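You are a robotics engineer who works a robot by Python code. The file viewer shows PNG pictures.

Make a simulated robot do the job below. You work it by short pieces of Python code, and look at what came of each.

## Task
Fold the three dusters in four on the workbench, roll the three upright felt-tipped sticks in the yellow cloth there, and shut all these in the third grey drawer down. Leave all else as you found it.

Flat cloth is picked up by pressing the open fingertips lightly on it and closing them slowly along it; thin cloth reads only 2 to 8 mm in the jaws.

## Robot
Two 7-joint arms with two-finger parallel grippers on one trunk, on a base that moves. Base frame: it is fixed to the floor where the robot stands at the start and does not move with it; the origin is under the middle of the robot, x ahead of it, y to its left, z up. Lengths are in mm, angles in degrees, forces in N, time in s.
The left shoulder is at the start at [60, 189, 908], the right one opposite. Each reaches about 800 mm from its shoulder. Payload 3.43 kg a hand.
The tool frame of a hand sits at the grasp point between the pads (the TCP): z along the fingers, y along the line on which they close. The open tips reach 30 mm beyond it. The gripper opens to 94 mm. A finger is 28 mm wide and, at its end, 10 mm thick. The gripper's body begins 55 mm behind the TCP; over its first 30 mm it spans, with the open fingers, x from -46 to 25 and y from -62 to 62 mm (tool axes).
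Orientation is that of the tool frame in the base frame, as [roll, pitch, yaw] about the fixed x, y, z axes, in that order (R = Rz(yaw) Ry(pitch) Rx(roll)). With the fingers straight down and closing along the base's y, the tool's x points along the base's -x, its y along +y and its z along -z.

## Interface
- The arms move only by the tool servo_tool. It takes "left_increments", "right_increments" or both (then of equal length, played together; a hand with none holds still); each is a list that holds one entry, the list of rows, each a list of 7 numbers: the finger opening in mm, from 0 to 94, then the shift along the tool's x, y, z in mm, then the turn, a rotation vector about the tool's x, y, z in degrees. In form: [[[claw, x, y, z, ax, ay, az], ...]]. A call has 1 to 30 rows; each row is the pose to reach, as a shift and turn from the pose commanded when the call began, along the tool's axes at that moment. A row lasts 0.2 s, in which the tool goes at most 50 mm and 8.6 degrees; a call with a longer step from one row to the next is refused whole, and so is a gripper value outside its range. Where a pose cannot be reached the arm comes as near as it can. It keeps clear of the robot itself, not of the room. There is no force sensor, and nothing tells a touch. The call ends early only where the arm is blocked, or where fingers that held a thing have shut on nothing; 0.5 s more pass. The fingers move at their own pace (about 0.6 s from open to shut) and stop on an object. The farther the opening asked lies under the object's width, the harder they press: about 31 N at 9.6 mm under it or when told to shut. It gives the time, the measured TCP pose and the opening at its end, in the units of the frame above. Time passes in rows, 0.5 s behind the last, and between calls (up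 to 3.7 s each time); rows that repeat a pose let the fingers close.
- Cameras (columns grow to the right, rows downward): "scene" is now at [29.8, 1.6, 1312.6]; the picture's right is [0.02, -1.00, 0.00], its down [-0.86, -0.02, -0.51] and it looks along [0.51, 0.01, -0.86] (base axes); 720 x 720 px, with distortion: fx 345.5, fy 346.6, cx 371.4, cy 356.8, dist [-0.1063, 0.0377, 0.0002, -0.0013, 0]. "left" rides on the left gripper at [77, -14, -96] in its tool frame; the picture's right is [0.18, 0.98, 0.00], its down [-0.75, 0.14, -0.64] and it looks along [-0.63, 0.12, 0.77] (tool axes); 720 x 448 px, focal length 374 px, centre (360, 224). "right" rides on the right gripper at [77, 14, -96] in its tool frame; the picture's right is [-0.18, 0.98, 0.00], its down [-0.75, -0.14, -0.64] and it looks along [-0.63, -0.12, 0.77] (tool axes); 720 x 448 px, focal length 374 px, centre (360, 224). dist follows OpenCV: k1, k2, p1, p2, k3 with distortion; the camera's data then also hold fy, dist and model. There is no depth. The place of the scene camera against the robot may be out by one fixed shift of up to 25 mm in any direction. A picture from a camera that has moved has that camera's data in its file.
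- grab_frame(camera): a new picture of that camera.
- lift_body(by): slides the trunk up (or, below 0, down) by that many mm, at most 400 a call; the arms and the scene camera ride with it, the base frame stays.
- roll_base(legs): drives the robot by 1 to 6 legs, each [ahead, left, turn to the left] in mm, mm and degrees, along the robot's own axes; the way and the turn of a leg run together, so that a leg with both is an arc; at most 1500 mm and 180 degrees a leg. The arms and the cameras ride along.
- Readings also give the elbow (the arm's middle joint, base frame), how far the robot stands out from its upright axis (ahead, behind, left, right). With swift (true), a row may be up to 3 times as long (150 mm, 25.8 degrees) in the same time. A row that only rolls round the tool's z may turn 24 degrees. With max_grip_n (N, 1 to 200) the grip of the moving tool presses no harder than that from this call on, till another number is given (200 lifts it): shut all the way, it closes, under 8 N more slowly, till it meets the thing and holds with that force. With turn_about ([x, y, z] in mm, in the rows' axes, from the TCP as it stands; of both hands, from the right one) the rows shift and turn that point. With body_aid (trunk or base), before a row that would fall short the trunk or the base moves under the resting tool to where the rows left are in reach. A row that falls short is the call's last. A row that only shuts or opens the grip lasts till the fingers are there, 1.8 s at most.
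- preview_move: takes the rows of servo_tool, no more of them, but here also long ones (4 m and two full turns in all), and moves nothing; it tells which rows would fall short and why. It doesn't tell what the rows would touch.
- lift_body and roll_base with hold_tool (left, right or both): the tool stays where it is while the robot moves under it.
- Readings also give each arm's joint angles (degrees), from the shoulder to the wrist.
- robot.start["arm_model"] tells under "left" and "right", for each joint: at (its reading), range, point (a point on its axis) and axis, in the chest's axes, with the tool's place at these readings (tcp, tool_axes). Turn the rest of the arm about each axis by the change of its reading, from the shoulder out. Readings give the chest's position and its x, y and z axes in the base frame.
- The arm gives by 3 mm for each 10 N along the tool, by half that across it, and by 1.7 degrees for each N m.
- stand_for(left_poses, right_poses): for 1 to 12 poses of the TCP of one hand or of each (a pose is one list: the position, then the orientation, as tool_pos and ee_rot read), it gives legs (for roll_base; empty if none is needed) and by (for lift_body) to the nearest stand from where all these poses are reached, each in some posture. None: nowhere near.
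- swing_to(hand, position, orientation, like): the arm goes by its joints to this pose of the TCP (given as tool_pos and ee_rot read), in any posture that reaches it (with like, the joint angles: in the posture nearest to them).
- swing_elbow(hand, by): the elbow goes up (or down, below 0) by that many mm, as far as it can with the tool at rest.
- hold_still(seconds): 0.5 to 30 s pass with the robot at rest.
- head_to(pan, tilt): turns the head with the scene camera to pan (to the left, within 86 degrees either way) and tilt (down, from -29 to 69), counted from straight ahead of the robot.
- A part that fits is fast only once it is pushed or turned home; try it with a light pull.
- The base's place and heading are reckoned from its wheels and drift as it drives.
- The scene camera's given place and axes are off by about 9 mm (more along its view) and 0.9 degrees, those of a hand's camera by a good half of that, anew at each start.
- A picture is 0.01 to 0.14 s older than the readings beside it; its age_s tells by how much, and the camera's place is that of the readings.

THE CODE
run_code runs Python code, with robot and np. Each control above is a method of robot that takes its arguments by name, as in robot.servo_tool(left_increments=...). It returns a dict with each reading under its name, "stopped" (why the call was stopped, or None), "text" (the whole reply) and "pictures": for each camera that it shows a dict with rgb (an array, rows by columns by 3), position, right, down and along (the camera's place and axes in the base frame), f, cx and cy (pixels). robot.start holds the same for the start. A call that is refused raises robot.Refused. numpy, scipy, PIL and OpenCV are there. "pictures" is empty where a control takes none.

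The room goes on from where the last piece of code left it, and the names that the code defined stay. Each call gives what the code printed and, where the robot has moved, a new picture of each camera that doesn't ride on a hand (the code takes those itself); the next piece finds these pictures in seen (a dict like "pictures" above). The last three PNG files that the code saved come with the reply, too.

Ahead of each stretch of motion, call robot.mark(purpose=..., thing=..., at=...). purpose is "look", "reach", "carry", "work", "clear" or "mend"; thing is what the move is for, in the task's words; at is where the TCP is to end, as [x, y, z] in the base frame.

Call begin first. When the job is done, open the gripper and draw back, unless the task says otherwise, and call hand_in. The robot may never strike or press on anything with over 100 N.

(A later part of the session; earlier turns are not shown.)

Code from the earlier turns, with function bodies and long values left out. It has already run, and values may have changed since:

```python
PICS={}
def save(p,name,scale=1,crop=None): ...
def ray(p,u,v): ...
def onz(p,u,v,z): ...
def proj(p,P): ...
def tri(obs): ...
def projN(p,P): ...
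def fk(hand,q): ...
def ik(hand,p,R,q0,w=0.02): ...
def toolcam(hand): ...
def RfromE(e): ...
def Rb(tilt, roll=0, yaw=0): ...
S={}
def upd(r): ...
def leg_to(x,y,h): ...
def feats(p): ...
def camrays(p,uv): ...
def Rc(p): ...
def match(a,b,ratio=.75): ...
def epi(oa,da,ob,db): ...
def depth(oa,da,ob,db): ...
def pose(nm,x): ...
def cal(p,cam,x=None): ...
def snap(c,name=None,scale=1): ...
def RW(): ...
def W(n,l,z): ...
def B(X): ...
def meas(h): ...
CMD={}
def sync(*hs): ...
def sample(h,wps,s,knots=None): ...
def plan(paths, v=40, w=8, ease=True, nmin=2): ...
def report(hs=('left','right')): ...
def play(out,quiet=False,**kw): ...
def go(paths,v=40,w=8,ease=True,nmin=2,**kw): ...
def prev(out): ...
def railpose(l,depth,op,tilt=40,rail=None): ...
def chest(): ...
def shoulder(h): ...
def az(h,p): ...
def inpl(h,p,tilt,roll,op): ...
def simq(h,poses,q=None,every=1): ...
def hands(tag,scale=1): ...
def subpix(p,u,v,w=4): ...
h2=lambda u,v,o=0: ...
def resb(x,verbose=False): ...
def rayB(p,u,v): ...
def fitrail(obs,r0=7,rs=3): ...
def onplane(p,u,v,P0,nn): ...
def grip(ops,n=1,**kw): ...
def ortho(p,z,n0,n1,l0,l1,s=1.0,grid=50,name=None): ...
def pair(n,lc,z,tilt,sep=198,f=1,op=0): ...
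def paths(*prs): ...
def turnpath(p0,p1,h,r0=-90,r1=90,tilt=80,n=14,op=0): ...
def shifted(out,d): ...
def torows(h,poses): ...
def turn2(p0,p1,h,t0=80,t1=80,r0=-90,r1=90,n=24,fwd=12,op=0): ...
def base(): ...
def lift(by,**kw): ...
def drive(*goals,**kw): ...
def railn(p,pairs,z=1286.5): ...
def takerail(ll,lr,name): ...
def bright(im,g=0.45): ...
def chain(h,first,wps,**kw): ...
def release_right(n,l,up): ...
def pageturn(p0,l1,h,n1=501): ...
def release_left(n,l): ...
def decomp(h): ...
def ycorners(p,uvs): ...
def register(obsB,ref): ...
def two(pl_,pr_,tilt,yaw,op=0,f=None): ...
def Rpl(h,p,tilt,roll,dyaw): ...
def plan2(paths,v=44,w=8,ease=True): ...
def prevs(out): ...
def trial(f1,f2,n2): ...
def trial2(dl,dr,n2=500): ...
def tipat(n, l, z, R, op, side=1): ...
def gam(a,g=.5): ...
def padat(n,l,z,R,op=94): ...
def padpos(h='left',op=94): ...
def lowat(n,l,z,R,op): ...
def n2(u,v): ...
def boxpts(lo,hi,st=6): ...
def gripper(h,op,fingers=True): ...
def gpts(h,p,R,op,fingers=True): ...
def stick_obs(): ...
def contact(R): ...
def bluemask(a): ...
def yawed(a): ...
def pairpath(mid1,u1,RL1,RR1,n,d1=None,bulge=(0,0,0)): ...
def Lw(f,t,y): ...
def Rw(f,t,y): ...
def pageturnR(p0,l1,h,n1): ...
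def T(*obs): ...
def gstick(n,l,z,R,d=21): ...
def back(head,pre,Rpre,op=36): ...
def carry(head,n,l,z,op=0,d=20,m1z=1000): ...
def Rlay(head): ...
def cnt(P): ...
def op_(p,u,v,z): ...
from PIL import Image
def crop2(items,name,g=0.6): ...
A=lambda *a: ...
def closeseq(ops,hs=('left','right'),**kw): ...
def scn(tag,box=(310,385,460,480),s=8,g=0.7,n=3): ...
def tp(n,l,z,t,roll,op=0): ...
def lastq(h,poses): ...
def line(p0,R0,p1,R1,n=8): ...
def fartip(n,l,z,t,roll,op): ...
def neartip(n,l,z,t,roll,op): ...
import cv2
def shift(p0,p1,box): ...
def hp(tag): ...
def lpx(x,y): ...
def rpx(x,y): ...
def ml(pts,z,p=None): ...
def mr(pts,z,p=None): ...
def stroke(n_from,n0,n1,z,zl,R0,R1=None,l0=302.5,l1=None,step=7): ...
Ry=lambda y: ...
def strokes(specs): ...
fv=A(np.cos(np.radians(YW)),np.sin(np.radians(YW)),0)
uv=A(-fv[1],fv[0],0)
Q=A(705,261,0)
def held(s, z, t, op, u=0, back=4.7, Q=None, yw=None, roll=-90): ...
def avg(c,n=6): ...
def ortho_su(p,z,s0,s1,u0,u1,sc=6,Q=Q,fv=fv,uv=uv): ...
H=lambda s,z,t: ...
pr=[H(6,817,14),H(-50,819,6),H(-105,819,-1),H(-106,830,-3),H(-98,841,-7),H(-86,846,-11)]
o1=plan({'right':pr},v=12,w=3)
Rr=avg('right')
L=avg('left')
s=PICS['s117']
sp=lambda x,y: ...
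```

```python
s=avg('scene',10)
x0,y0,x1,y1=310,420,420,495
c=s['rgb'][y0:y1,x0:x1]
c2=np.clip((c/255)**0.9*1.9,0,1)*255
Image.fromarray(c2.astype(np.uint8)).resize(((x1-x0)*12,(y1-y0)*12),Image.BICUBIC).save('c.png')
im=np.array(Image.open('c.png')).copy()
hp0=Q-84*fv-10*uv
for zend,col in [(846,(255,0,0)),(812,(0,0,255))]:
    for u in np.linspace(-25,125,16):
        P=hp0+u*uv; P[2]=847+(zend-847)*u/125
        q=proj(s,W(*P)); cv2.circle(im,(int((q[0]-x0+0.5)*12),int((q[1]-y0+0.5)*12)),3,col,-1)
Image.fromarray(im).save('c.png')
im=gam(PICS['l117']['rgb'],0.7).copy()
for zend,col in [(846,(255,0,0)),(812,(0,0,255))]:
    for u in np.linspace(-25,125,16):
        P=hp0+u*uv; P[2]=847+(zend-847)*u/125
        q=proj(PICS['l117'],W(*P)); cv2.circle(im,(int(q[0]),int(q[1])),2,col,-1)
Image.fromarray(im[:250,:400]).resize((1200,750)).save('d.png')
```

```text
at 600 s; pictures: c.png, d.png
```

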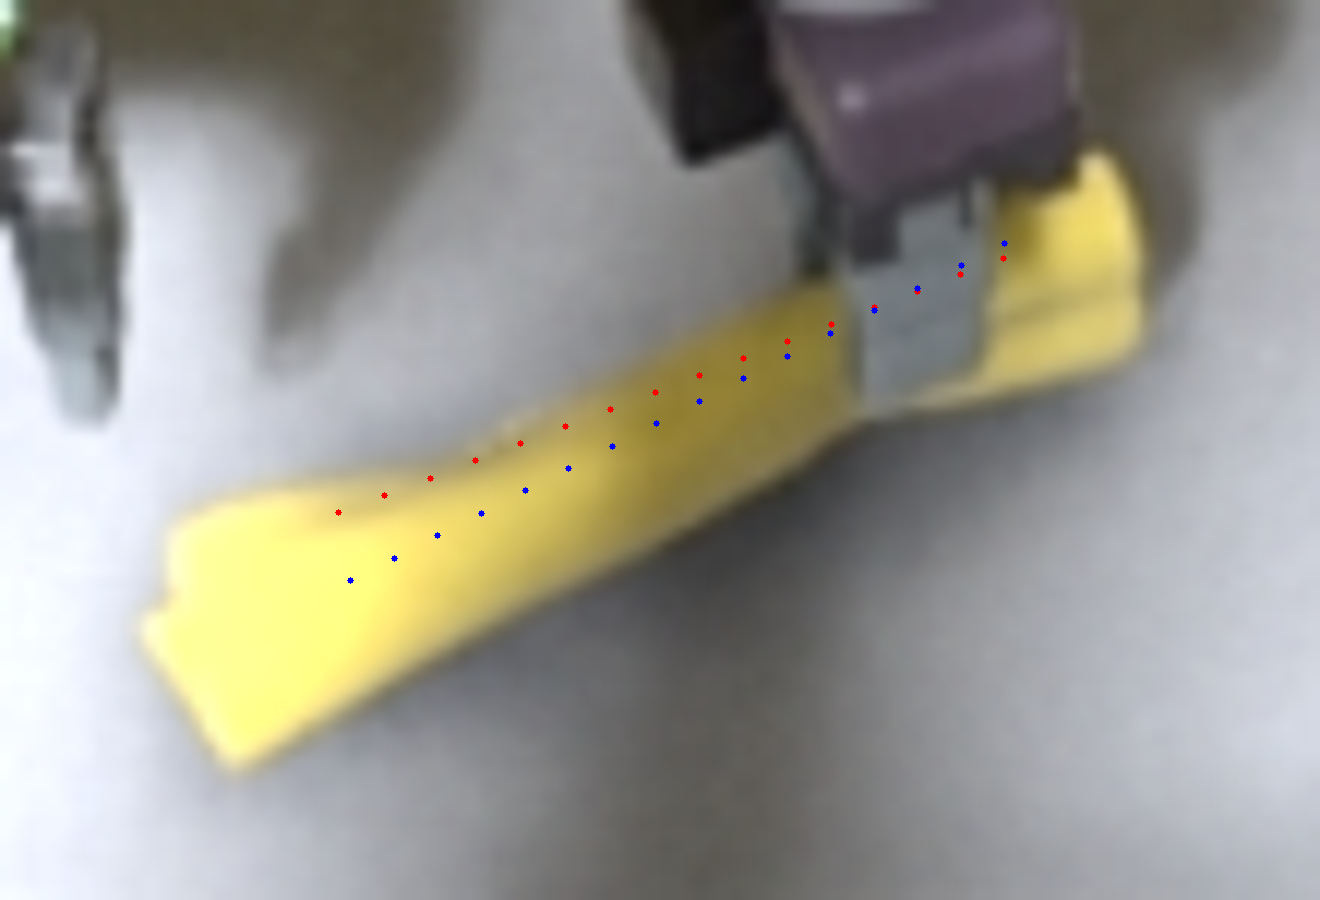

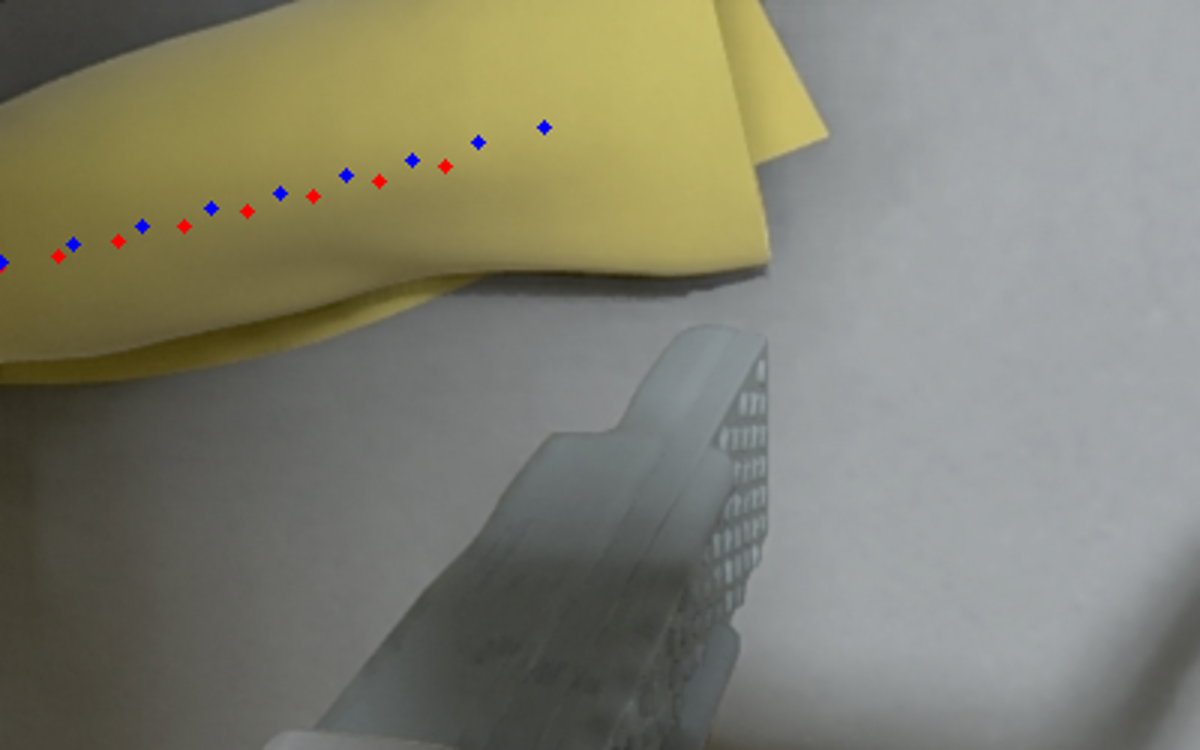

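```python
pr=[H(-74,843,-14),H(-63,834,-17),H(-57,823,-18),H(-56,816,-18)]
o1=plan({'right':pr},v=8,w=3)
prevs(o1)
robot.mark(purpose='work',thing='turn the yellow roll over to wind in its loose end',at=W(*pr[-1][0]).tolist())
play(o1)
hands('118',2); s=scn('118',box=(290,395,440,490))
```

```text
rows 9 t 601.5
right [660.1 231.3 852.2] err(tool) [ -0.9   8.  -13.5] rot [ 0.8 -0.3 -0.1] open 20.0 q [-21.0, 83.4, 3.1, 55.1, 0.0, 55.4, -90.8]
at 604 s; pictures: scene, hands.png, sc.png
```

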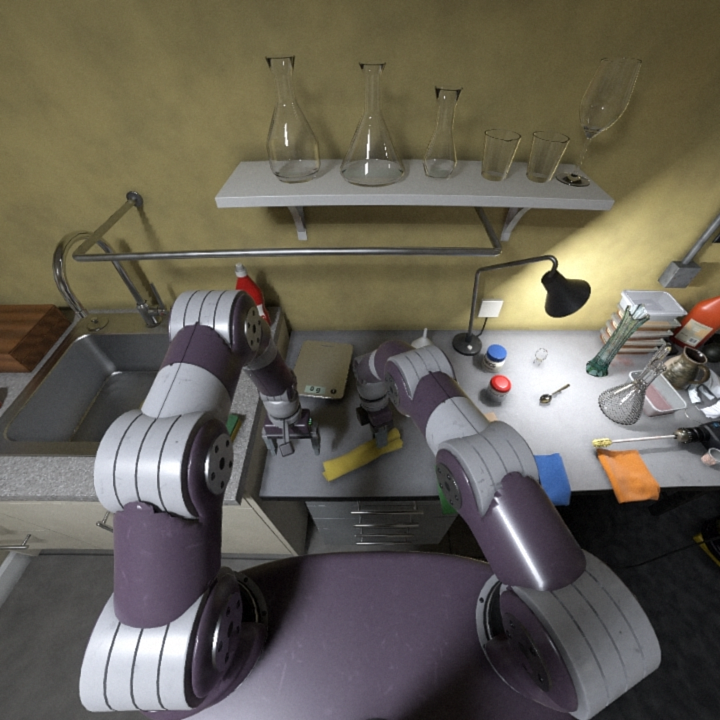

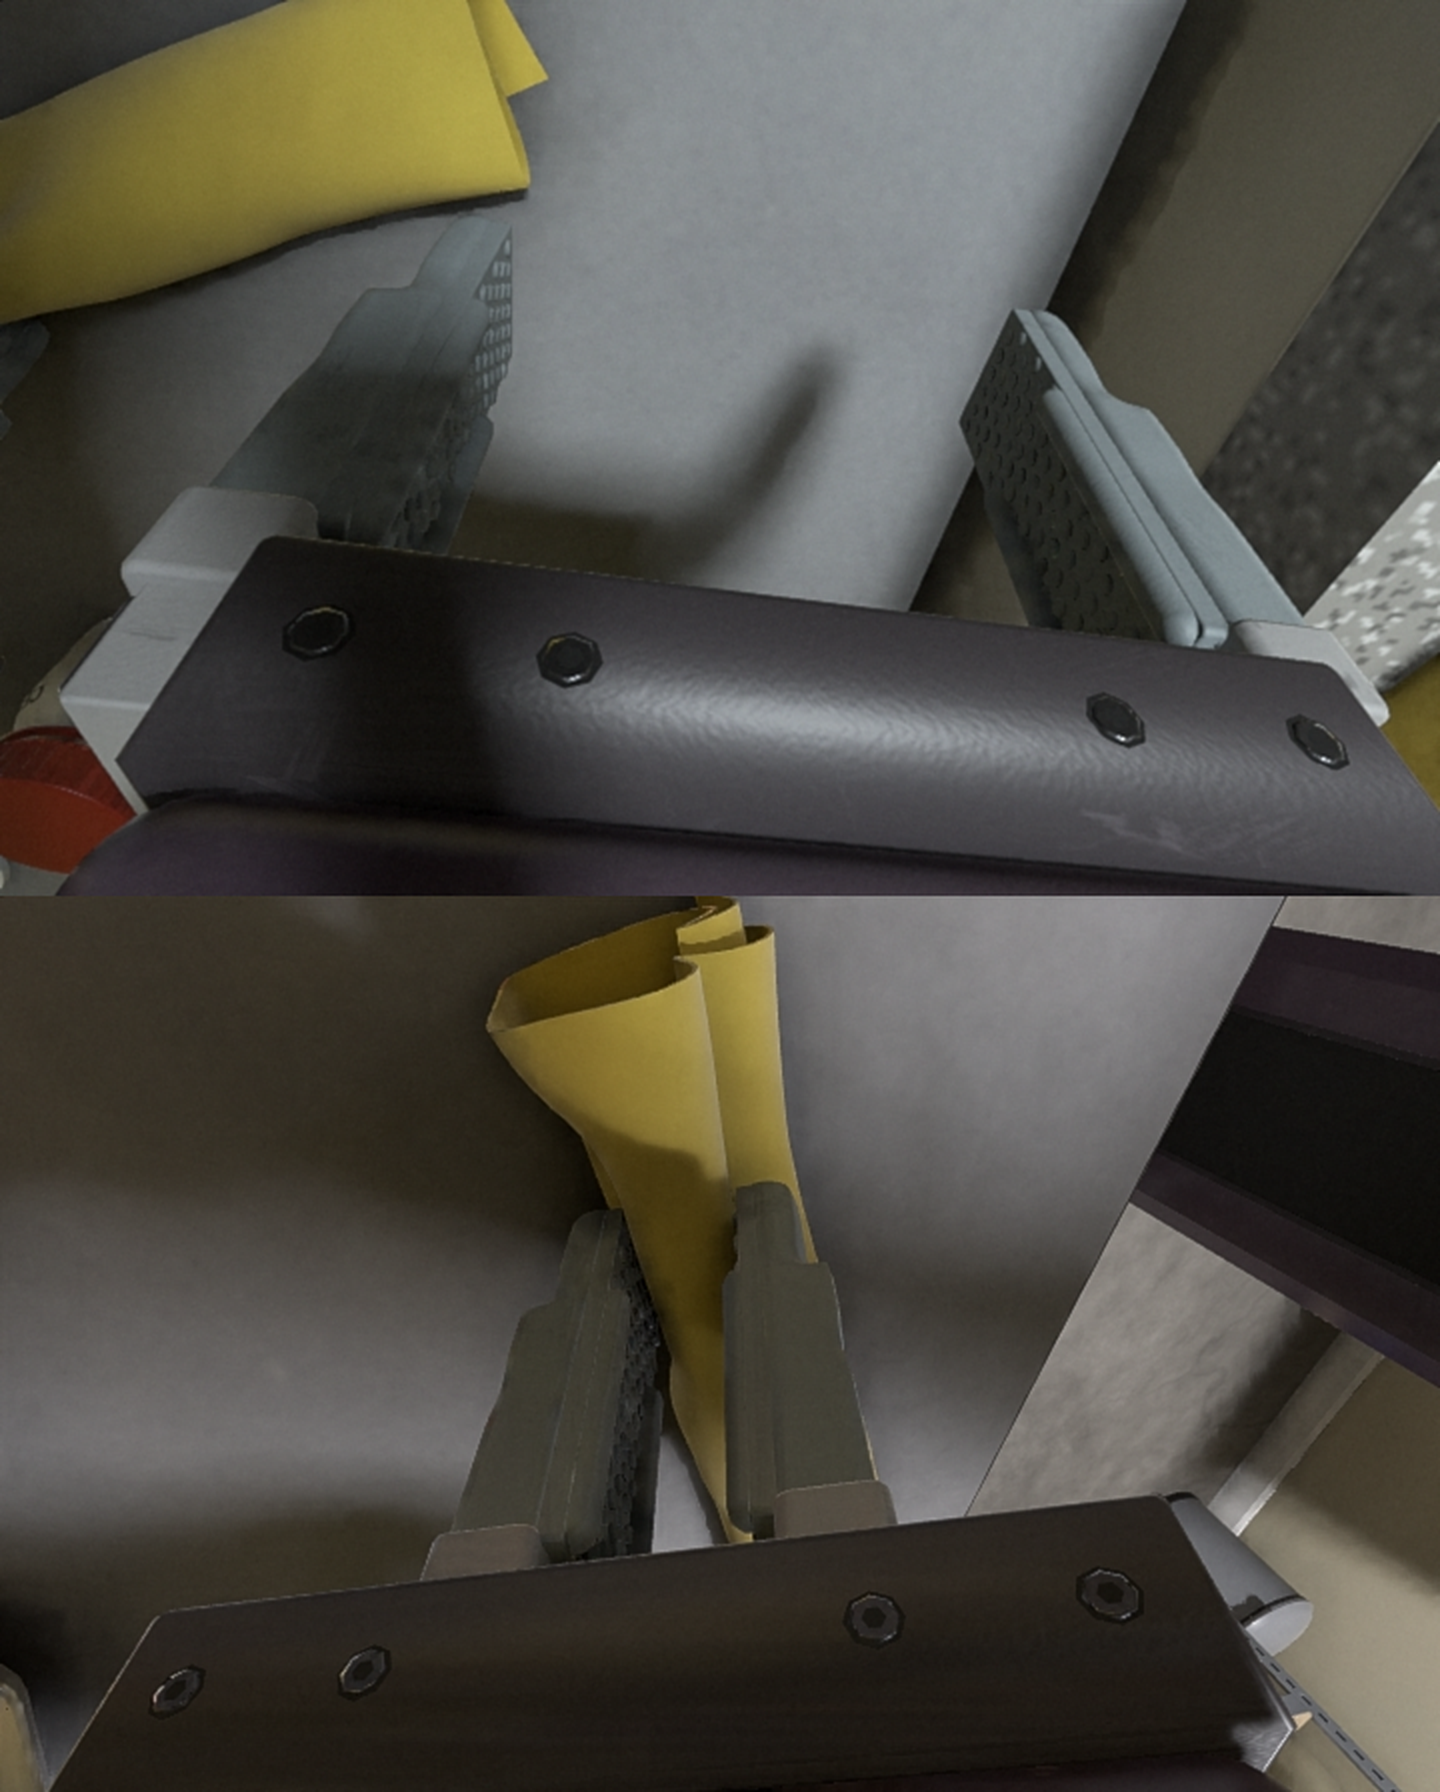

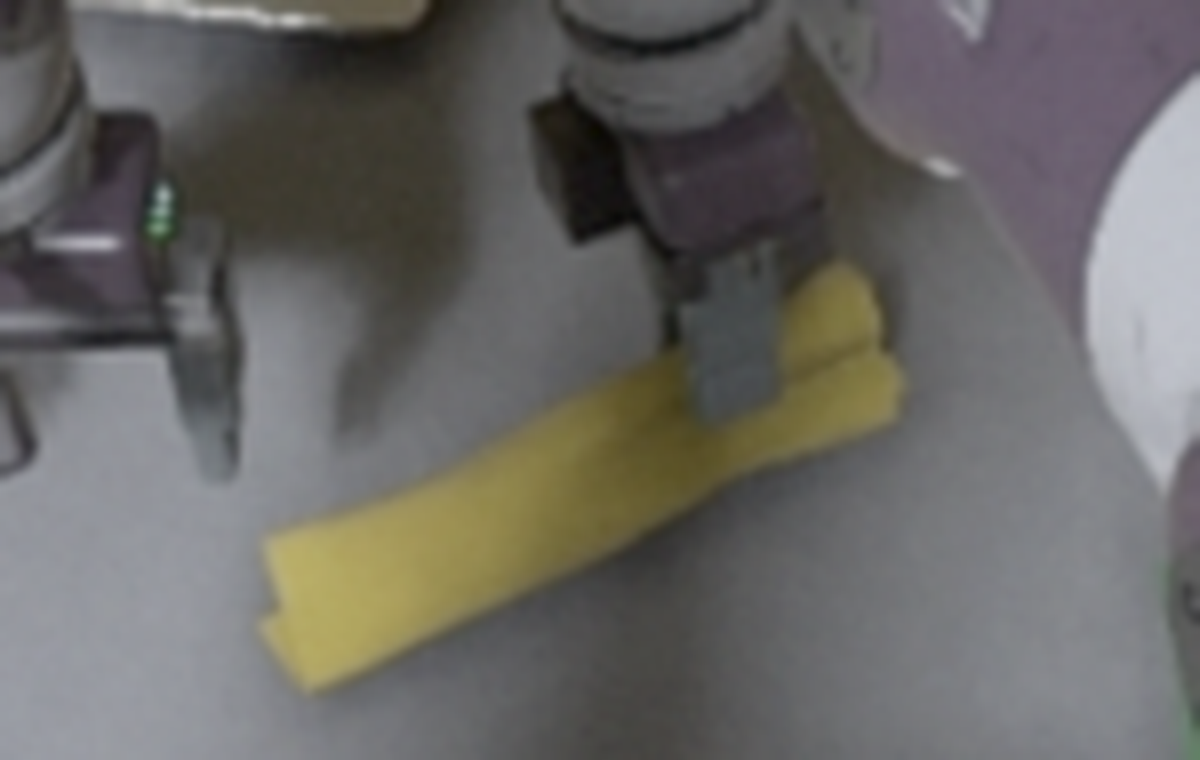

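```python
print({k:v for k,v in S.items() if 'reach' in k or k=='stopped' or 'short' in k})
print(CMD['right'][0], meas('right')[0])
r=robot.preview_move(right_increments=[[[0,0,0,0,0,0,0],[0,0,0,-5,0,0,0]]])
print(r['text'][:600])
```

```text
{'stopped': None, 'right hand out of reach, approached as far as the arm can': 'row 7 (row 7: joint 6 at its end (1 is at the shoulder); short by 8.0 mm and 1.0 degrees)'}
[663.6 231.8 836.9] [660.1 231.3 852.2]
every row is in reach
at 604 s; pictures: scene
```

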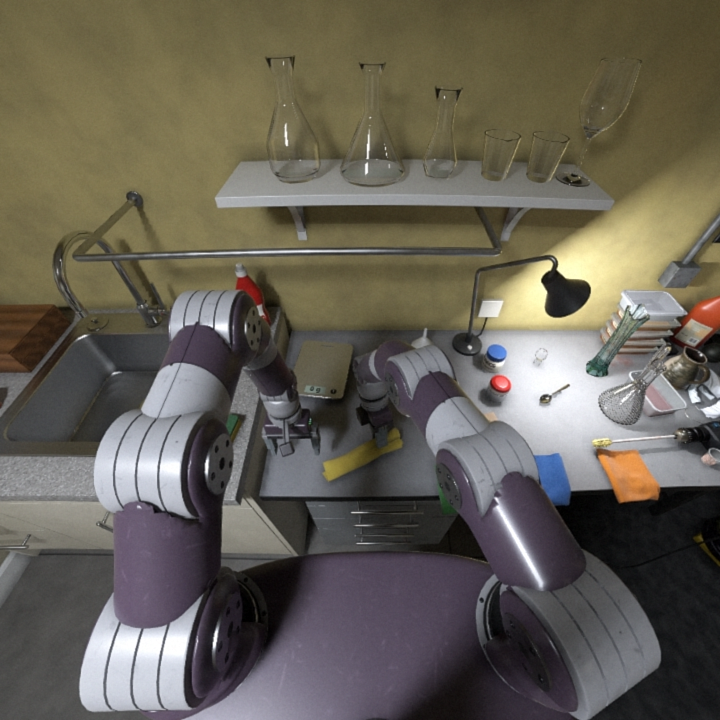

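```python
sync('right'); CMD['right'][2]=0.
print(CMD['right'][0])
pr=[held(-54,824,-14.5,0,u=-11),held(-51,816.5,-13,0,u=-11)]
o1=plan({'right':pr},v=6,w=2)
prevs(o1); simq('right',o1['right'])
S.pop('right hand out of reach, approached as far as the arm can',None)
play(o1)
hands('119',2); s=scn('119',box=(290,395,440,490))
```

```text
[660.1 231.3 852.2]
right 0 [661. 232. 851.] [-21  84   2  55   0  55 -91] 0.0
right 1 [663. 233. 848.] [-21  84   2  56   0  53 -91] 0.0
right 2 [665. 233. 843.] [-21  84   3  56   0  51 -91] 0.0
right 3 [666. 234. 840.] [-21  84   3  56   0  50 -91] 0.0
right 4 [666. 234. 838.] [-21  84   3  56   0  50 -91] 0.0
rows 5 t 605.5
right [665.2 233.8 838.5] err(tool) [-0.3  1.  -0.3] rot [-0.   0.2  0.1] open 20.4 q [-21.2, 86.2, -3.9, 62.4, -0.4, 48.2, -90.1]
at 606 s; pictures: scene, hands.png, sc.png
```

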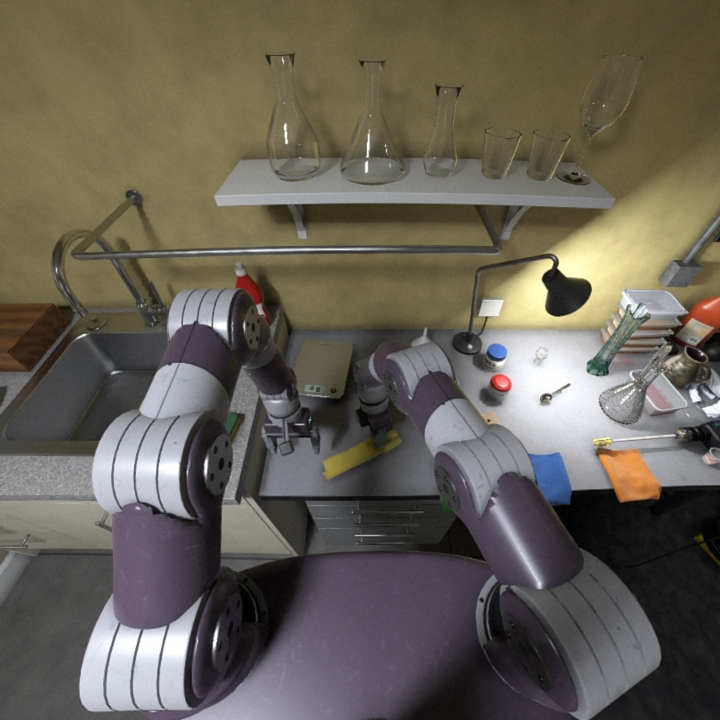

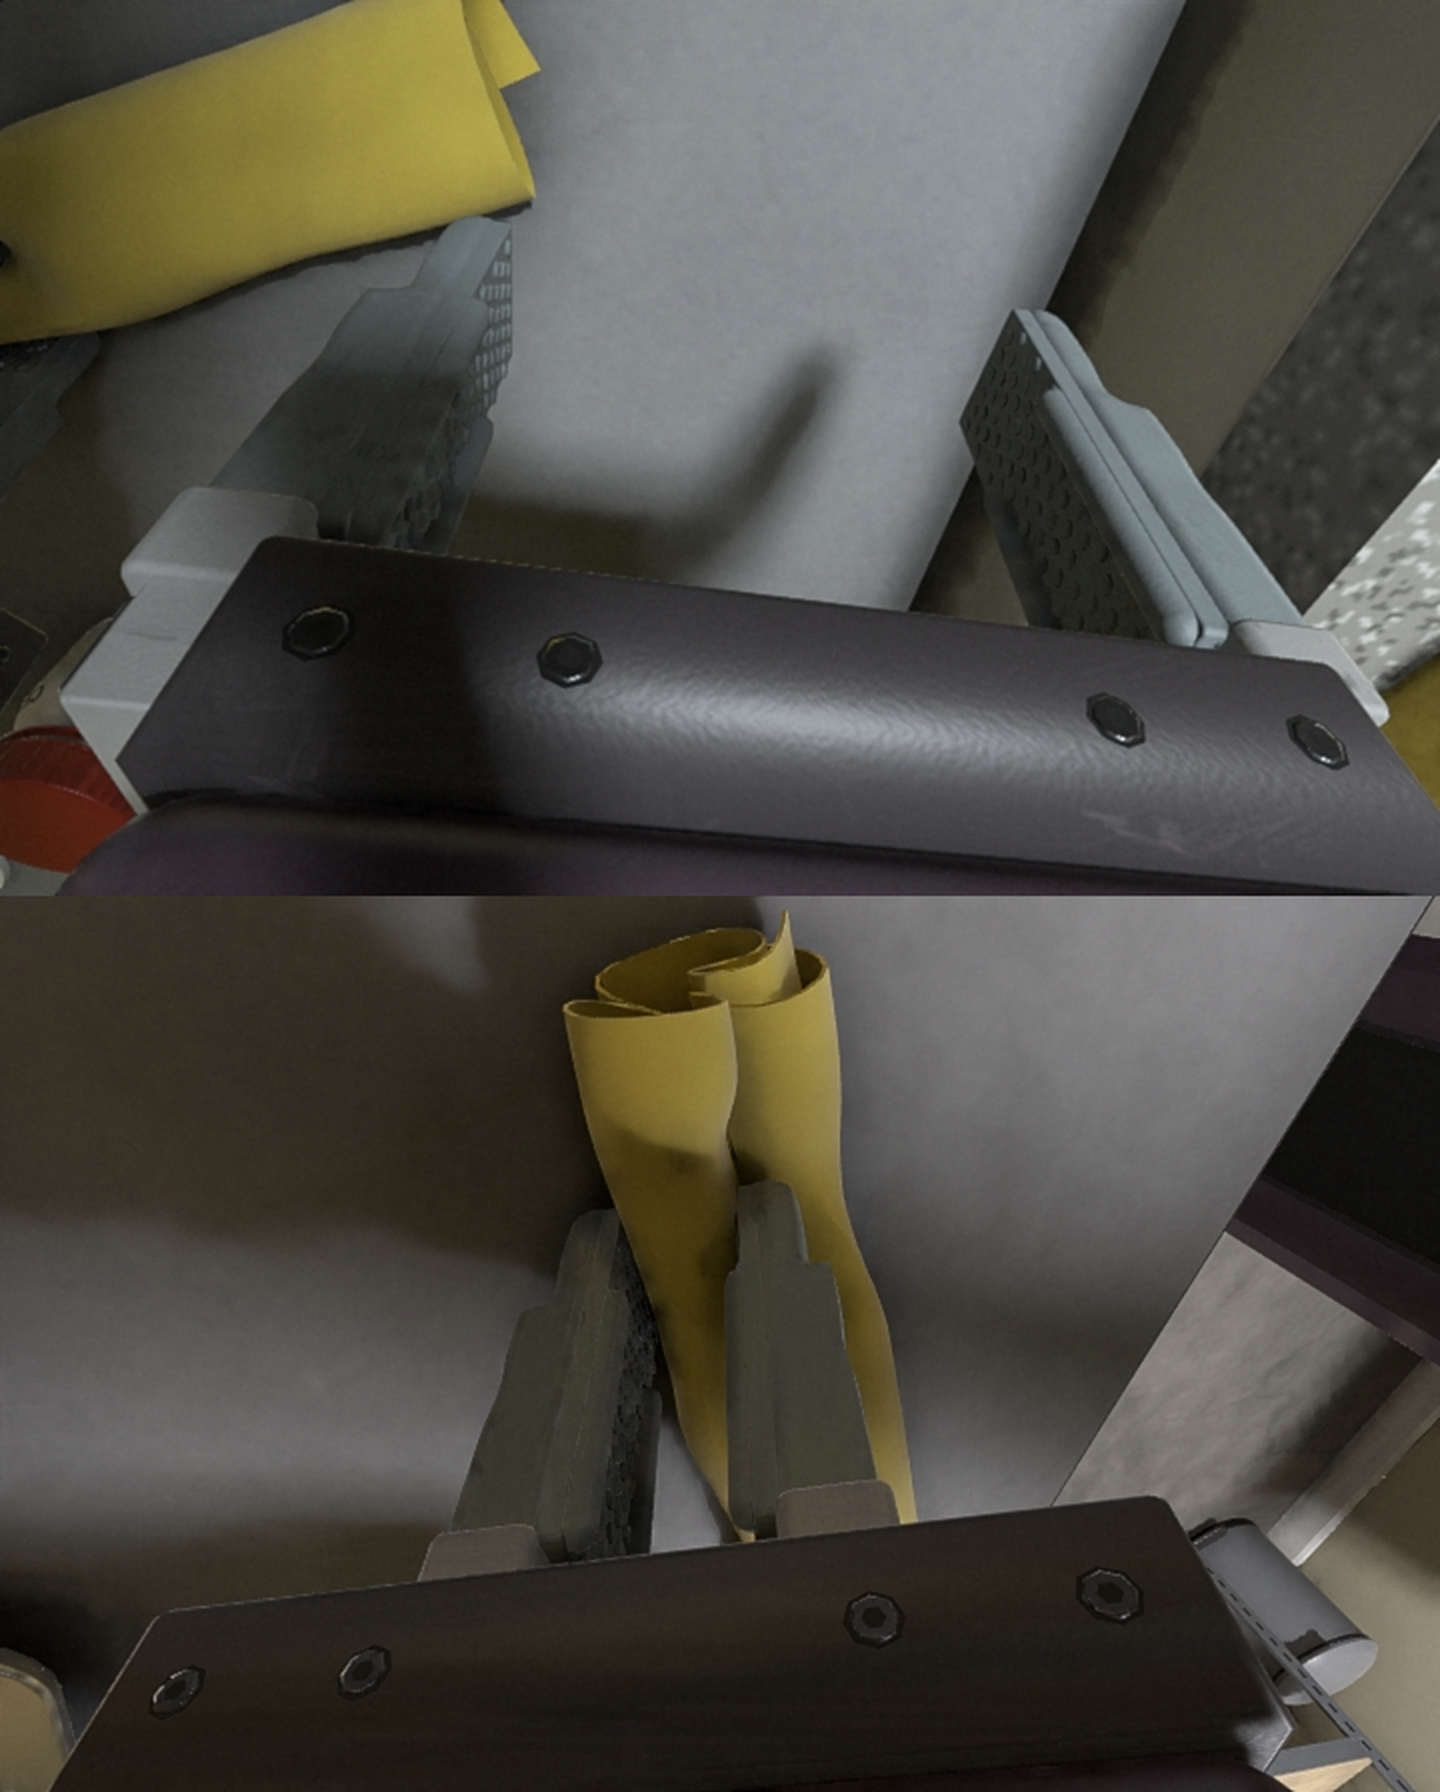

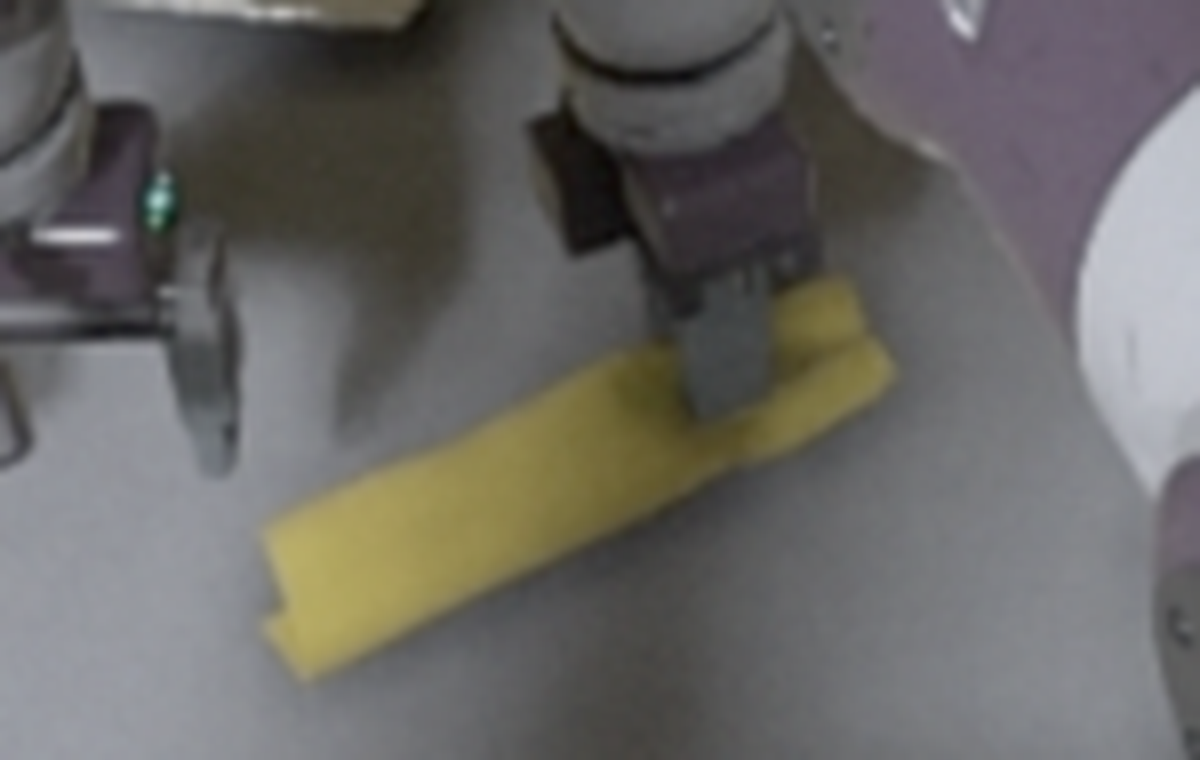

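```python
robot.mark(purpose='clear',thing='the yellow roll',at=W(624,274,880).tolist())
closeseq([31],hs=('right',),quiet=True)
pr=[held(-47,838,-11,36,u=-11),held(-55,856,-5,55,u=10),held(-70,858,0,66,u=41)]
o1=plan({'right':pr},v=16,w=4)
prevs(o1)
play(o1)
hands('120',2); s=scn('120',box=(290,395,440,490)); print(chest()[0])
```

```text
rows 8 t 608.9
right [624.2 273.7 879.4] err(tool) [-0.5  0.6  0.6] rot [-0.2  0.3  0.1] open 64.4 q [-28.0, 66.6, 4.5, 87.5, -0.7, 21.5, -83.0]
[ 177.7  260.  1242.8]
at 609 s; pictures: scene, hands.png, sc.png
```

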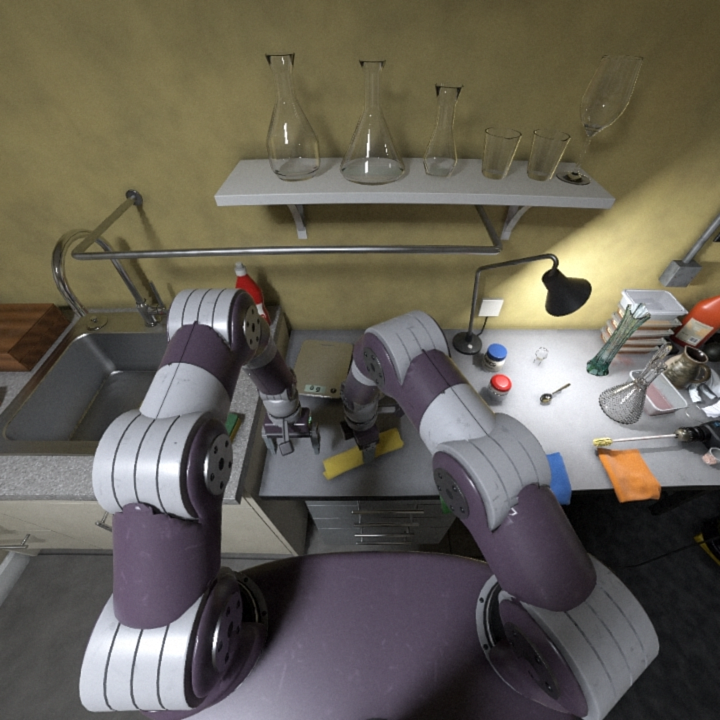

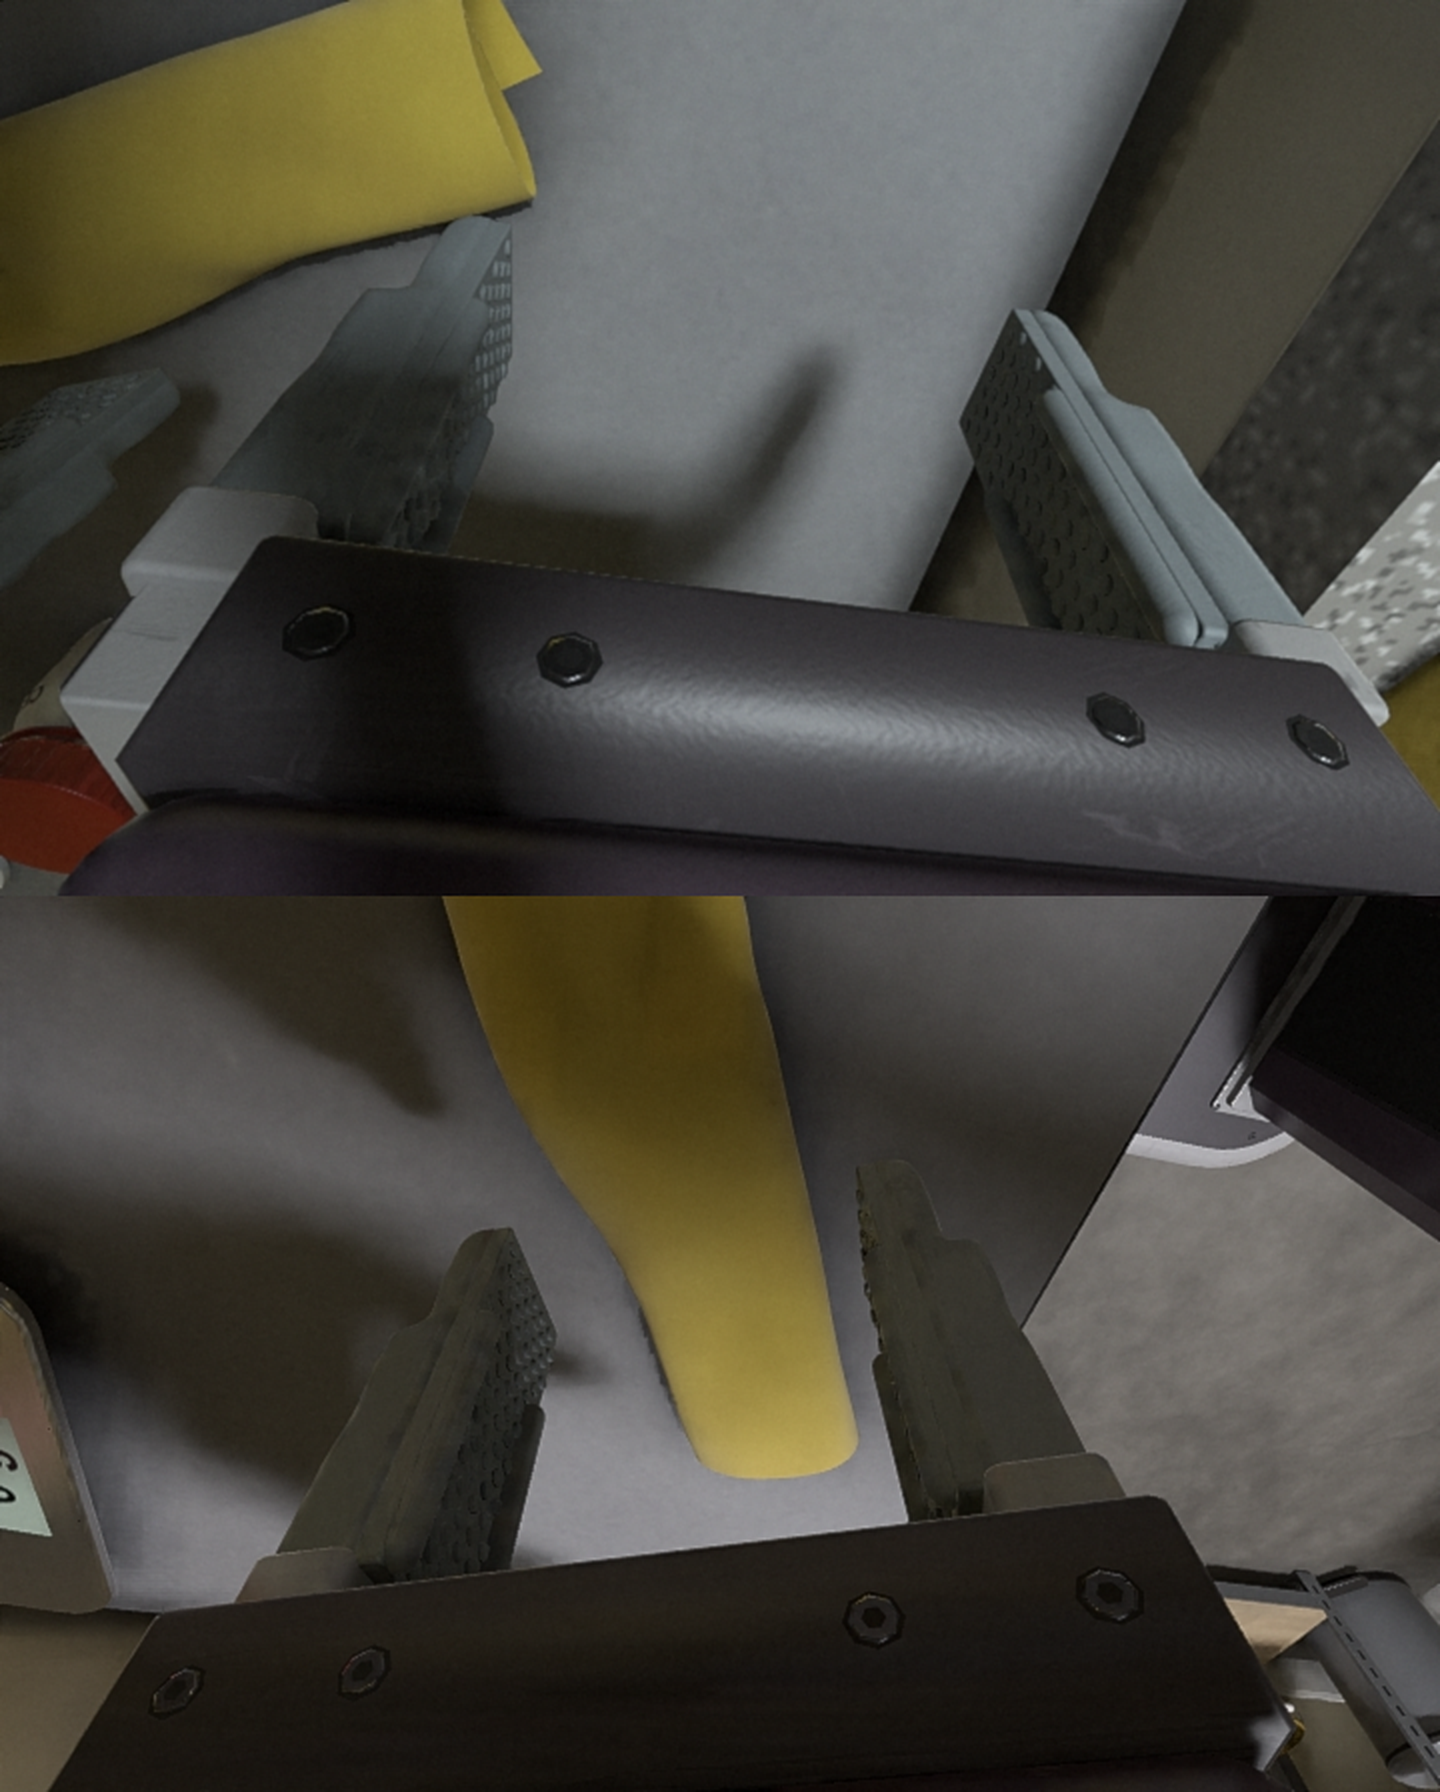

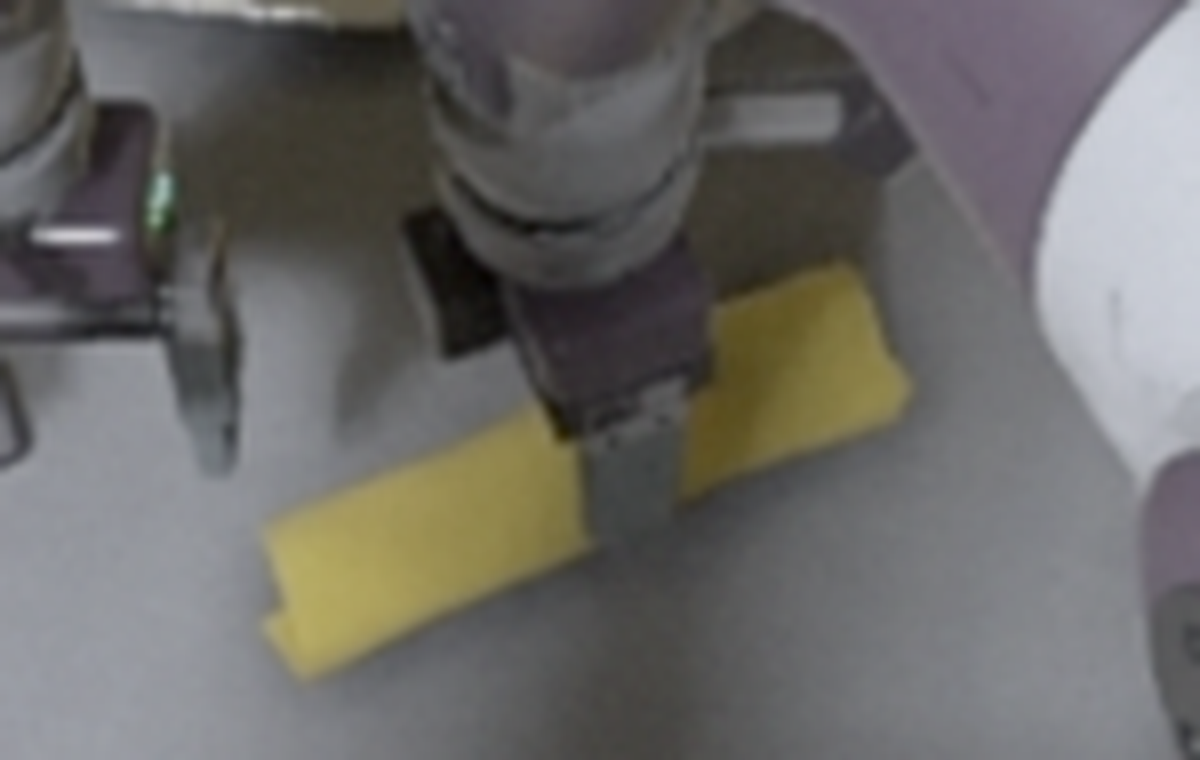

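```python
Rr=PICS['r120']
def su(P): d=P-Q; return np.round([d@fv,d@uv],1)
print('rear',[su(op_(Rr,u,v,812)) for u,v in [(372,2),(388,70),(402,140),(412,190),(428,268)]])
print('front',[su(op_(Rr,u,v,812)) for u,v in [(222,2),(243,75),(275,135),(312,182),(330,225),(350,282)]])
print('left end',su(op_(Rr,390,291,818)))
s=PICS['s120']; sp=lambda x,y: (290+x/8,395+y/8)
print('corners',[su(op_(s,*sp(x,y),812)) for x,y in [(265,535),(305,682),(845,262),(912,390)]])
print(su(meas('right')[0]))
```

```text
rear [array([-91.3, -10.1]), array([-93.7,  16.4]), array([-95.8,  50.6]), array([-97.6,  81.2]), array([-101.7,  144.6])]
front [array([-34.7, -21. ]), array([-32. ,   6.4]), array([-36.1,  36.1]), array([-46.3,  65.7]), array([-48.4,  96.6]), array([-49.6, 147.9])]
left end [-75.  155.2]
corners [array([-55.4, 147.2]), array([-106.5,  150.4]), array([-36. , -66.2]), array([-88.3, -66.4])]
[-70.6  41.5]
at 609 s; pictures: none, as the robot has not moved
```

```python
crop2([(PICS['r119'],(265,0,435,80),7),(PICS['r118'],(230,0,400,80),7),(PICS['r117'],(230,0,400,80),7)],'c.png',0.6)
crop2([(PICS['l120'],(200,0,300,120),8)],'d.png',0.7)
```

```text
at 609 s; pictures: c.png, d.png
```

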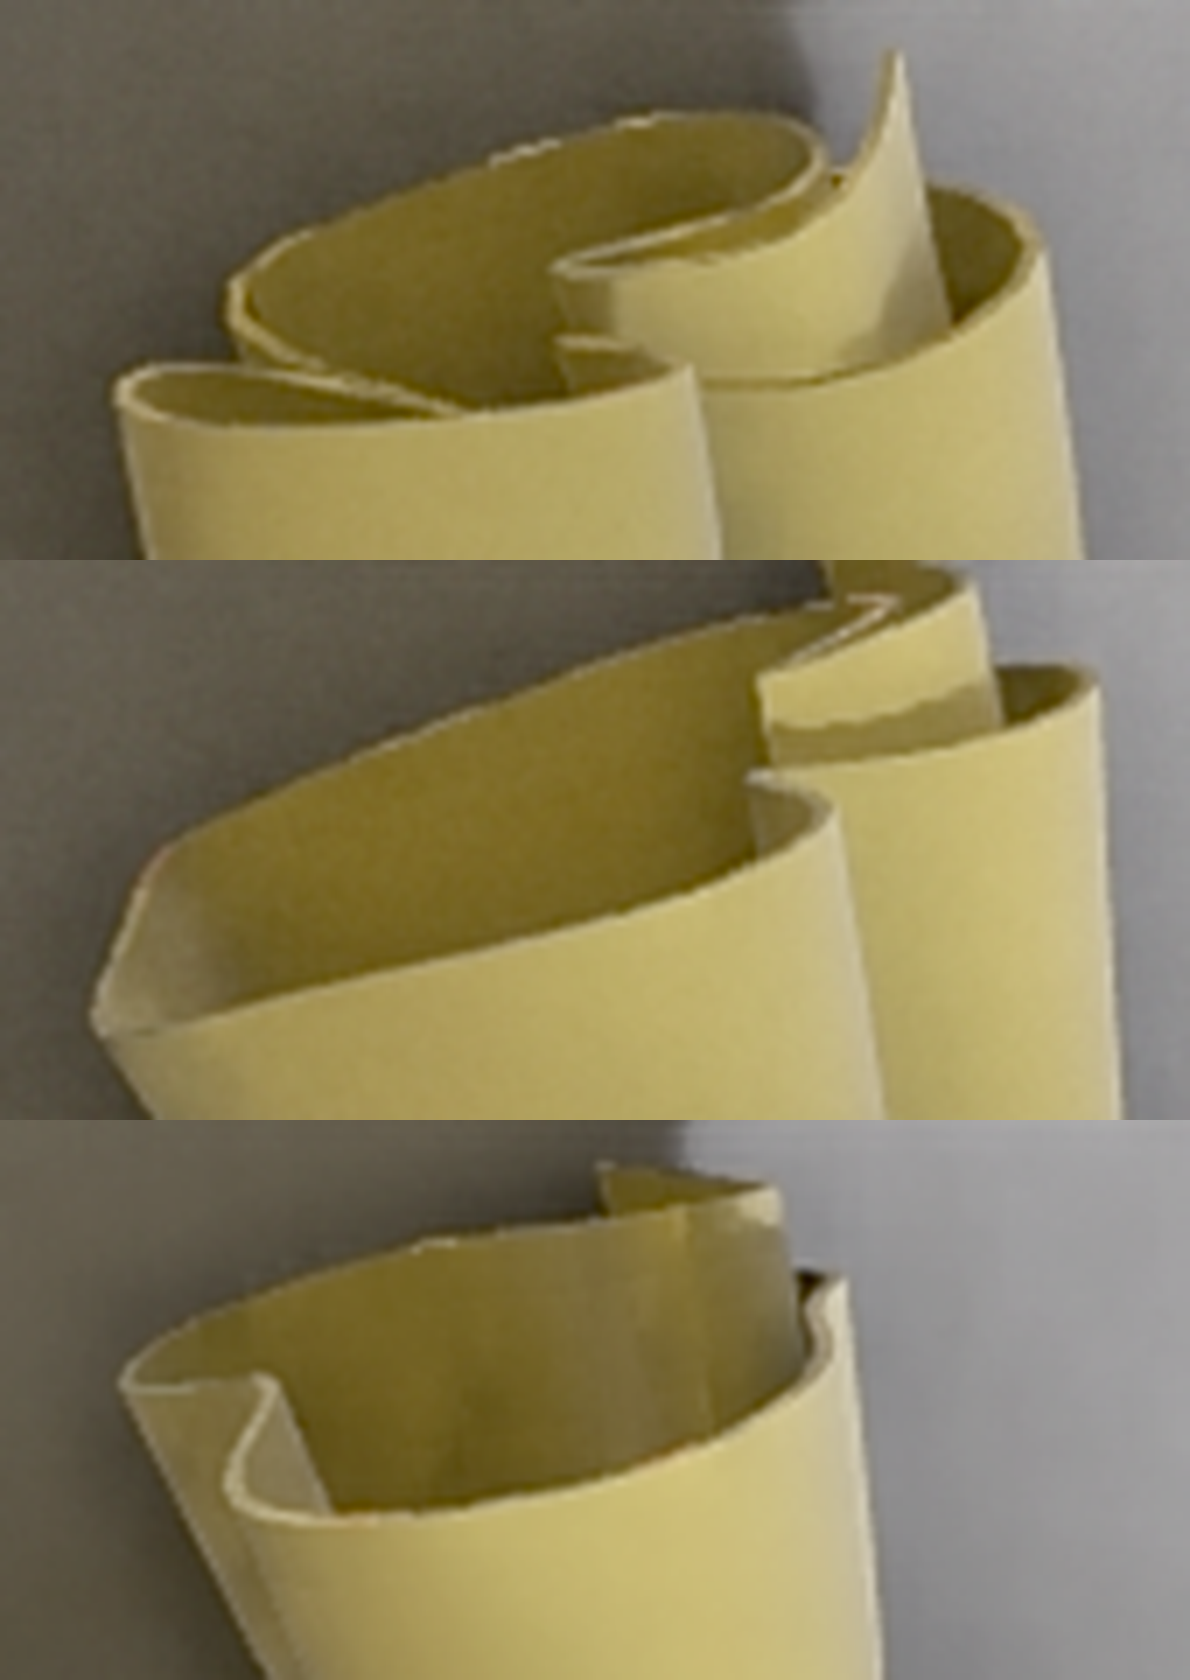

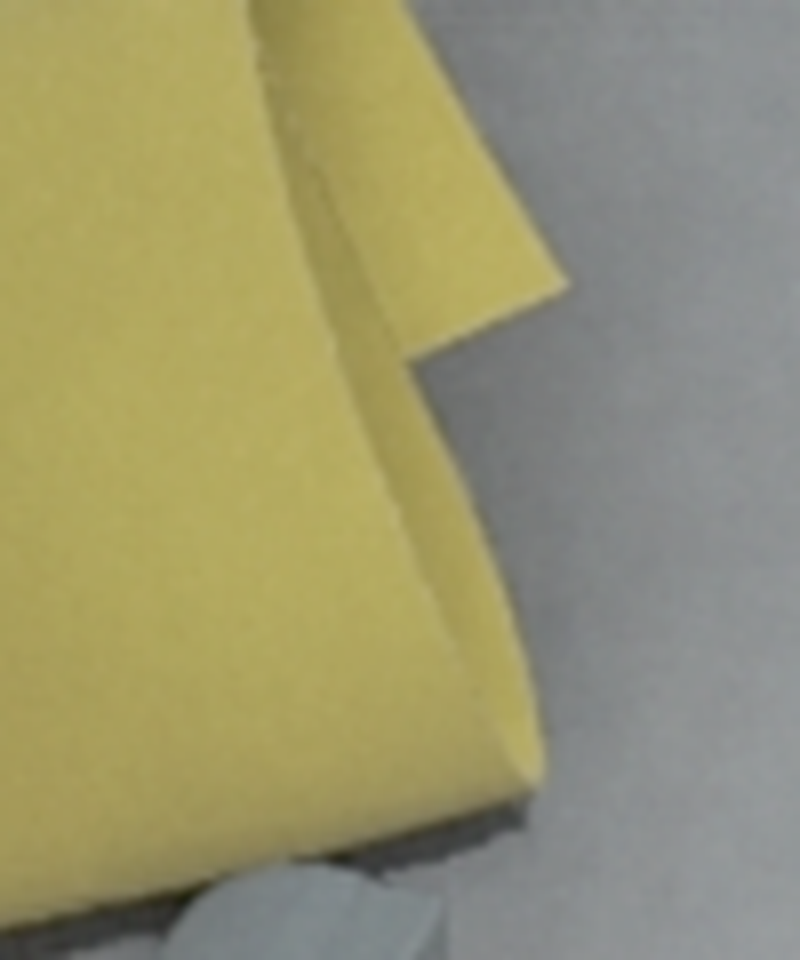

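```python
pr=[held(-68.5,832,0,76,u=47),held(-68.5,809.3,0,76,u=48)]
o1=plan({'right':pr},v=12,w=4)
robot.mark(purpose='reach',thing='the yellow roll with the sticks',at=W(*pr[-1][0]).tolist())
play(o1)
hands('121',2)
```

```text
rows 7 t 610.6
right [623.  280.3 831.3] err(tool) [0.  0.7 0. ] rot [0.  0.  0.1] open 76.4 q [-28.7, 74.5, 5.0, 80.7, 0.0, 19.7, -83.0]
at 611 s; pictures: scene, hands.png
```

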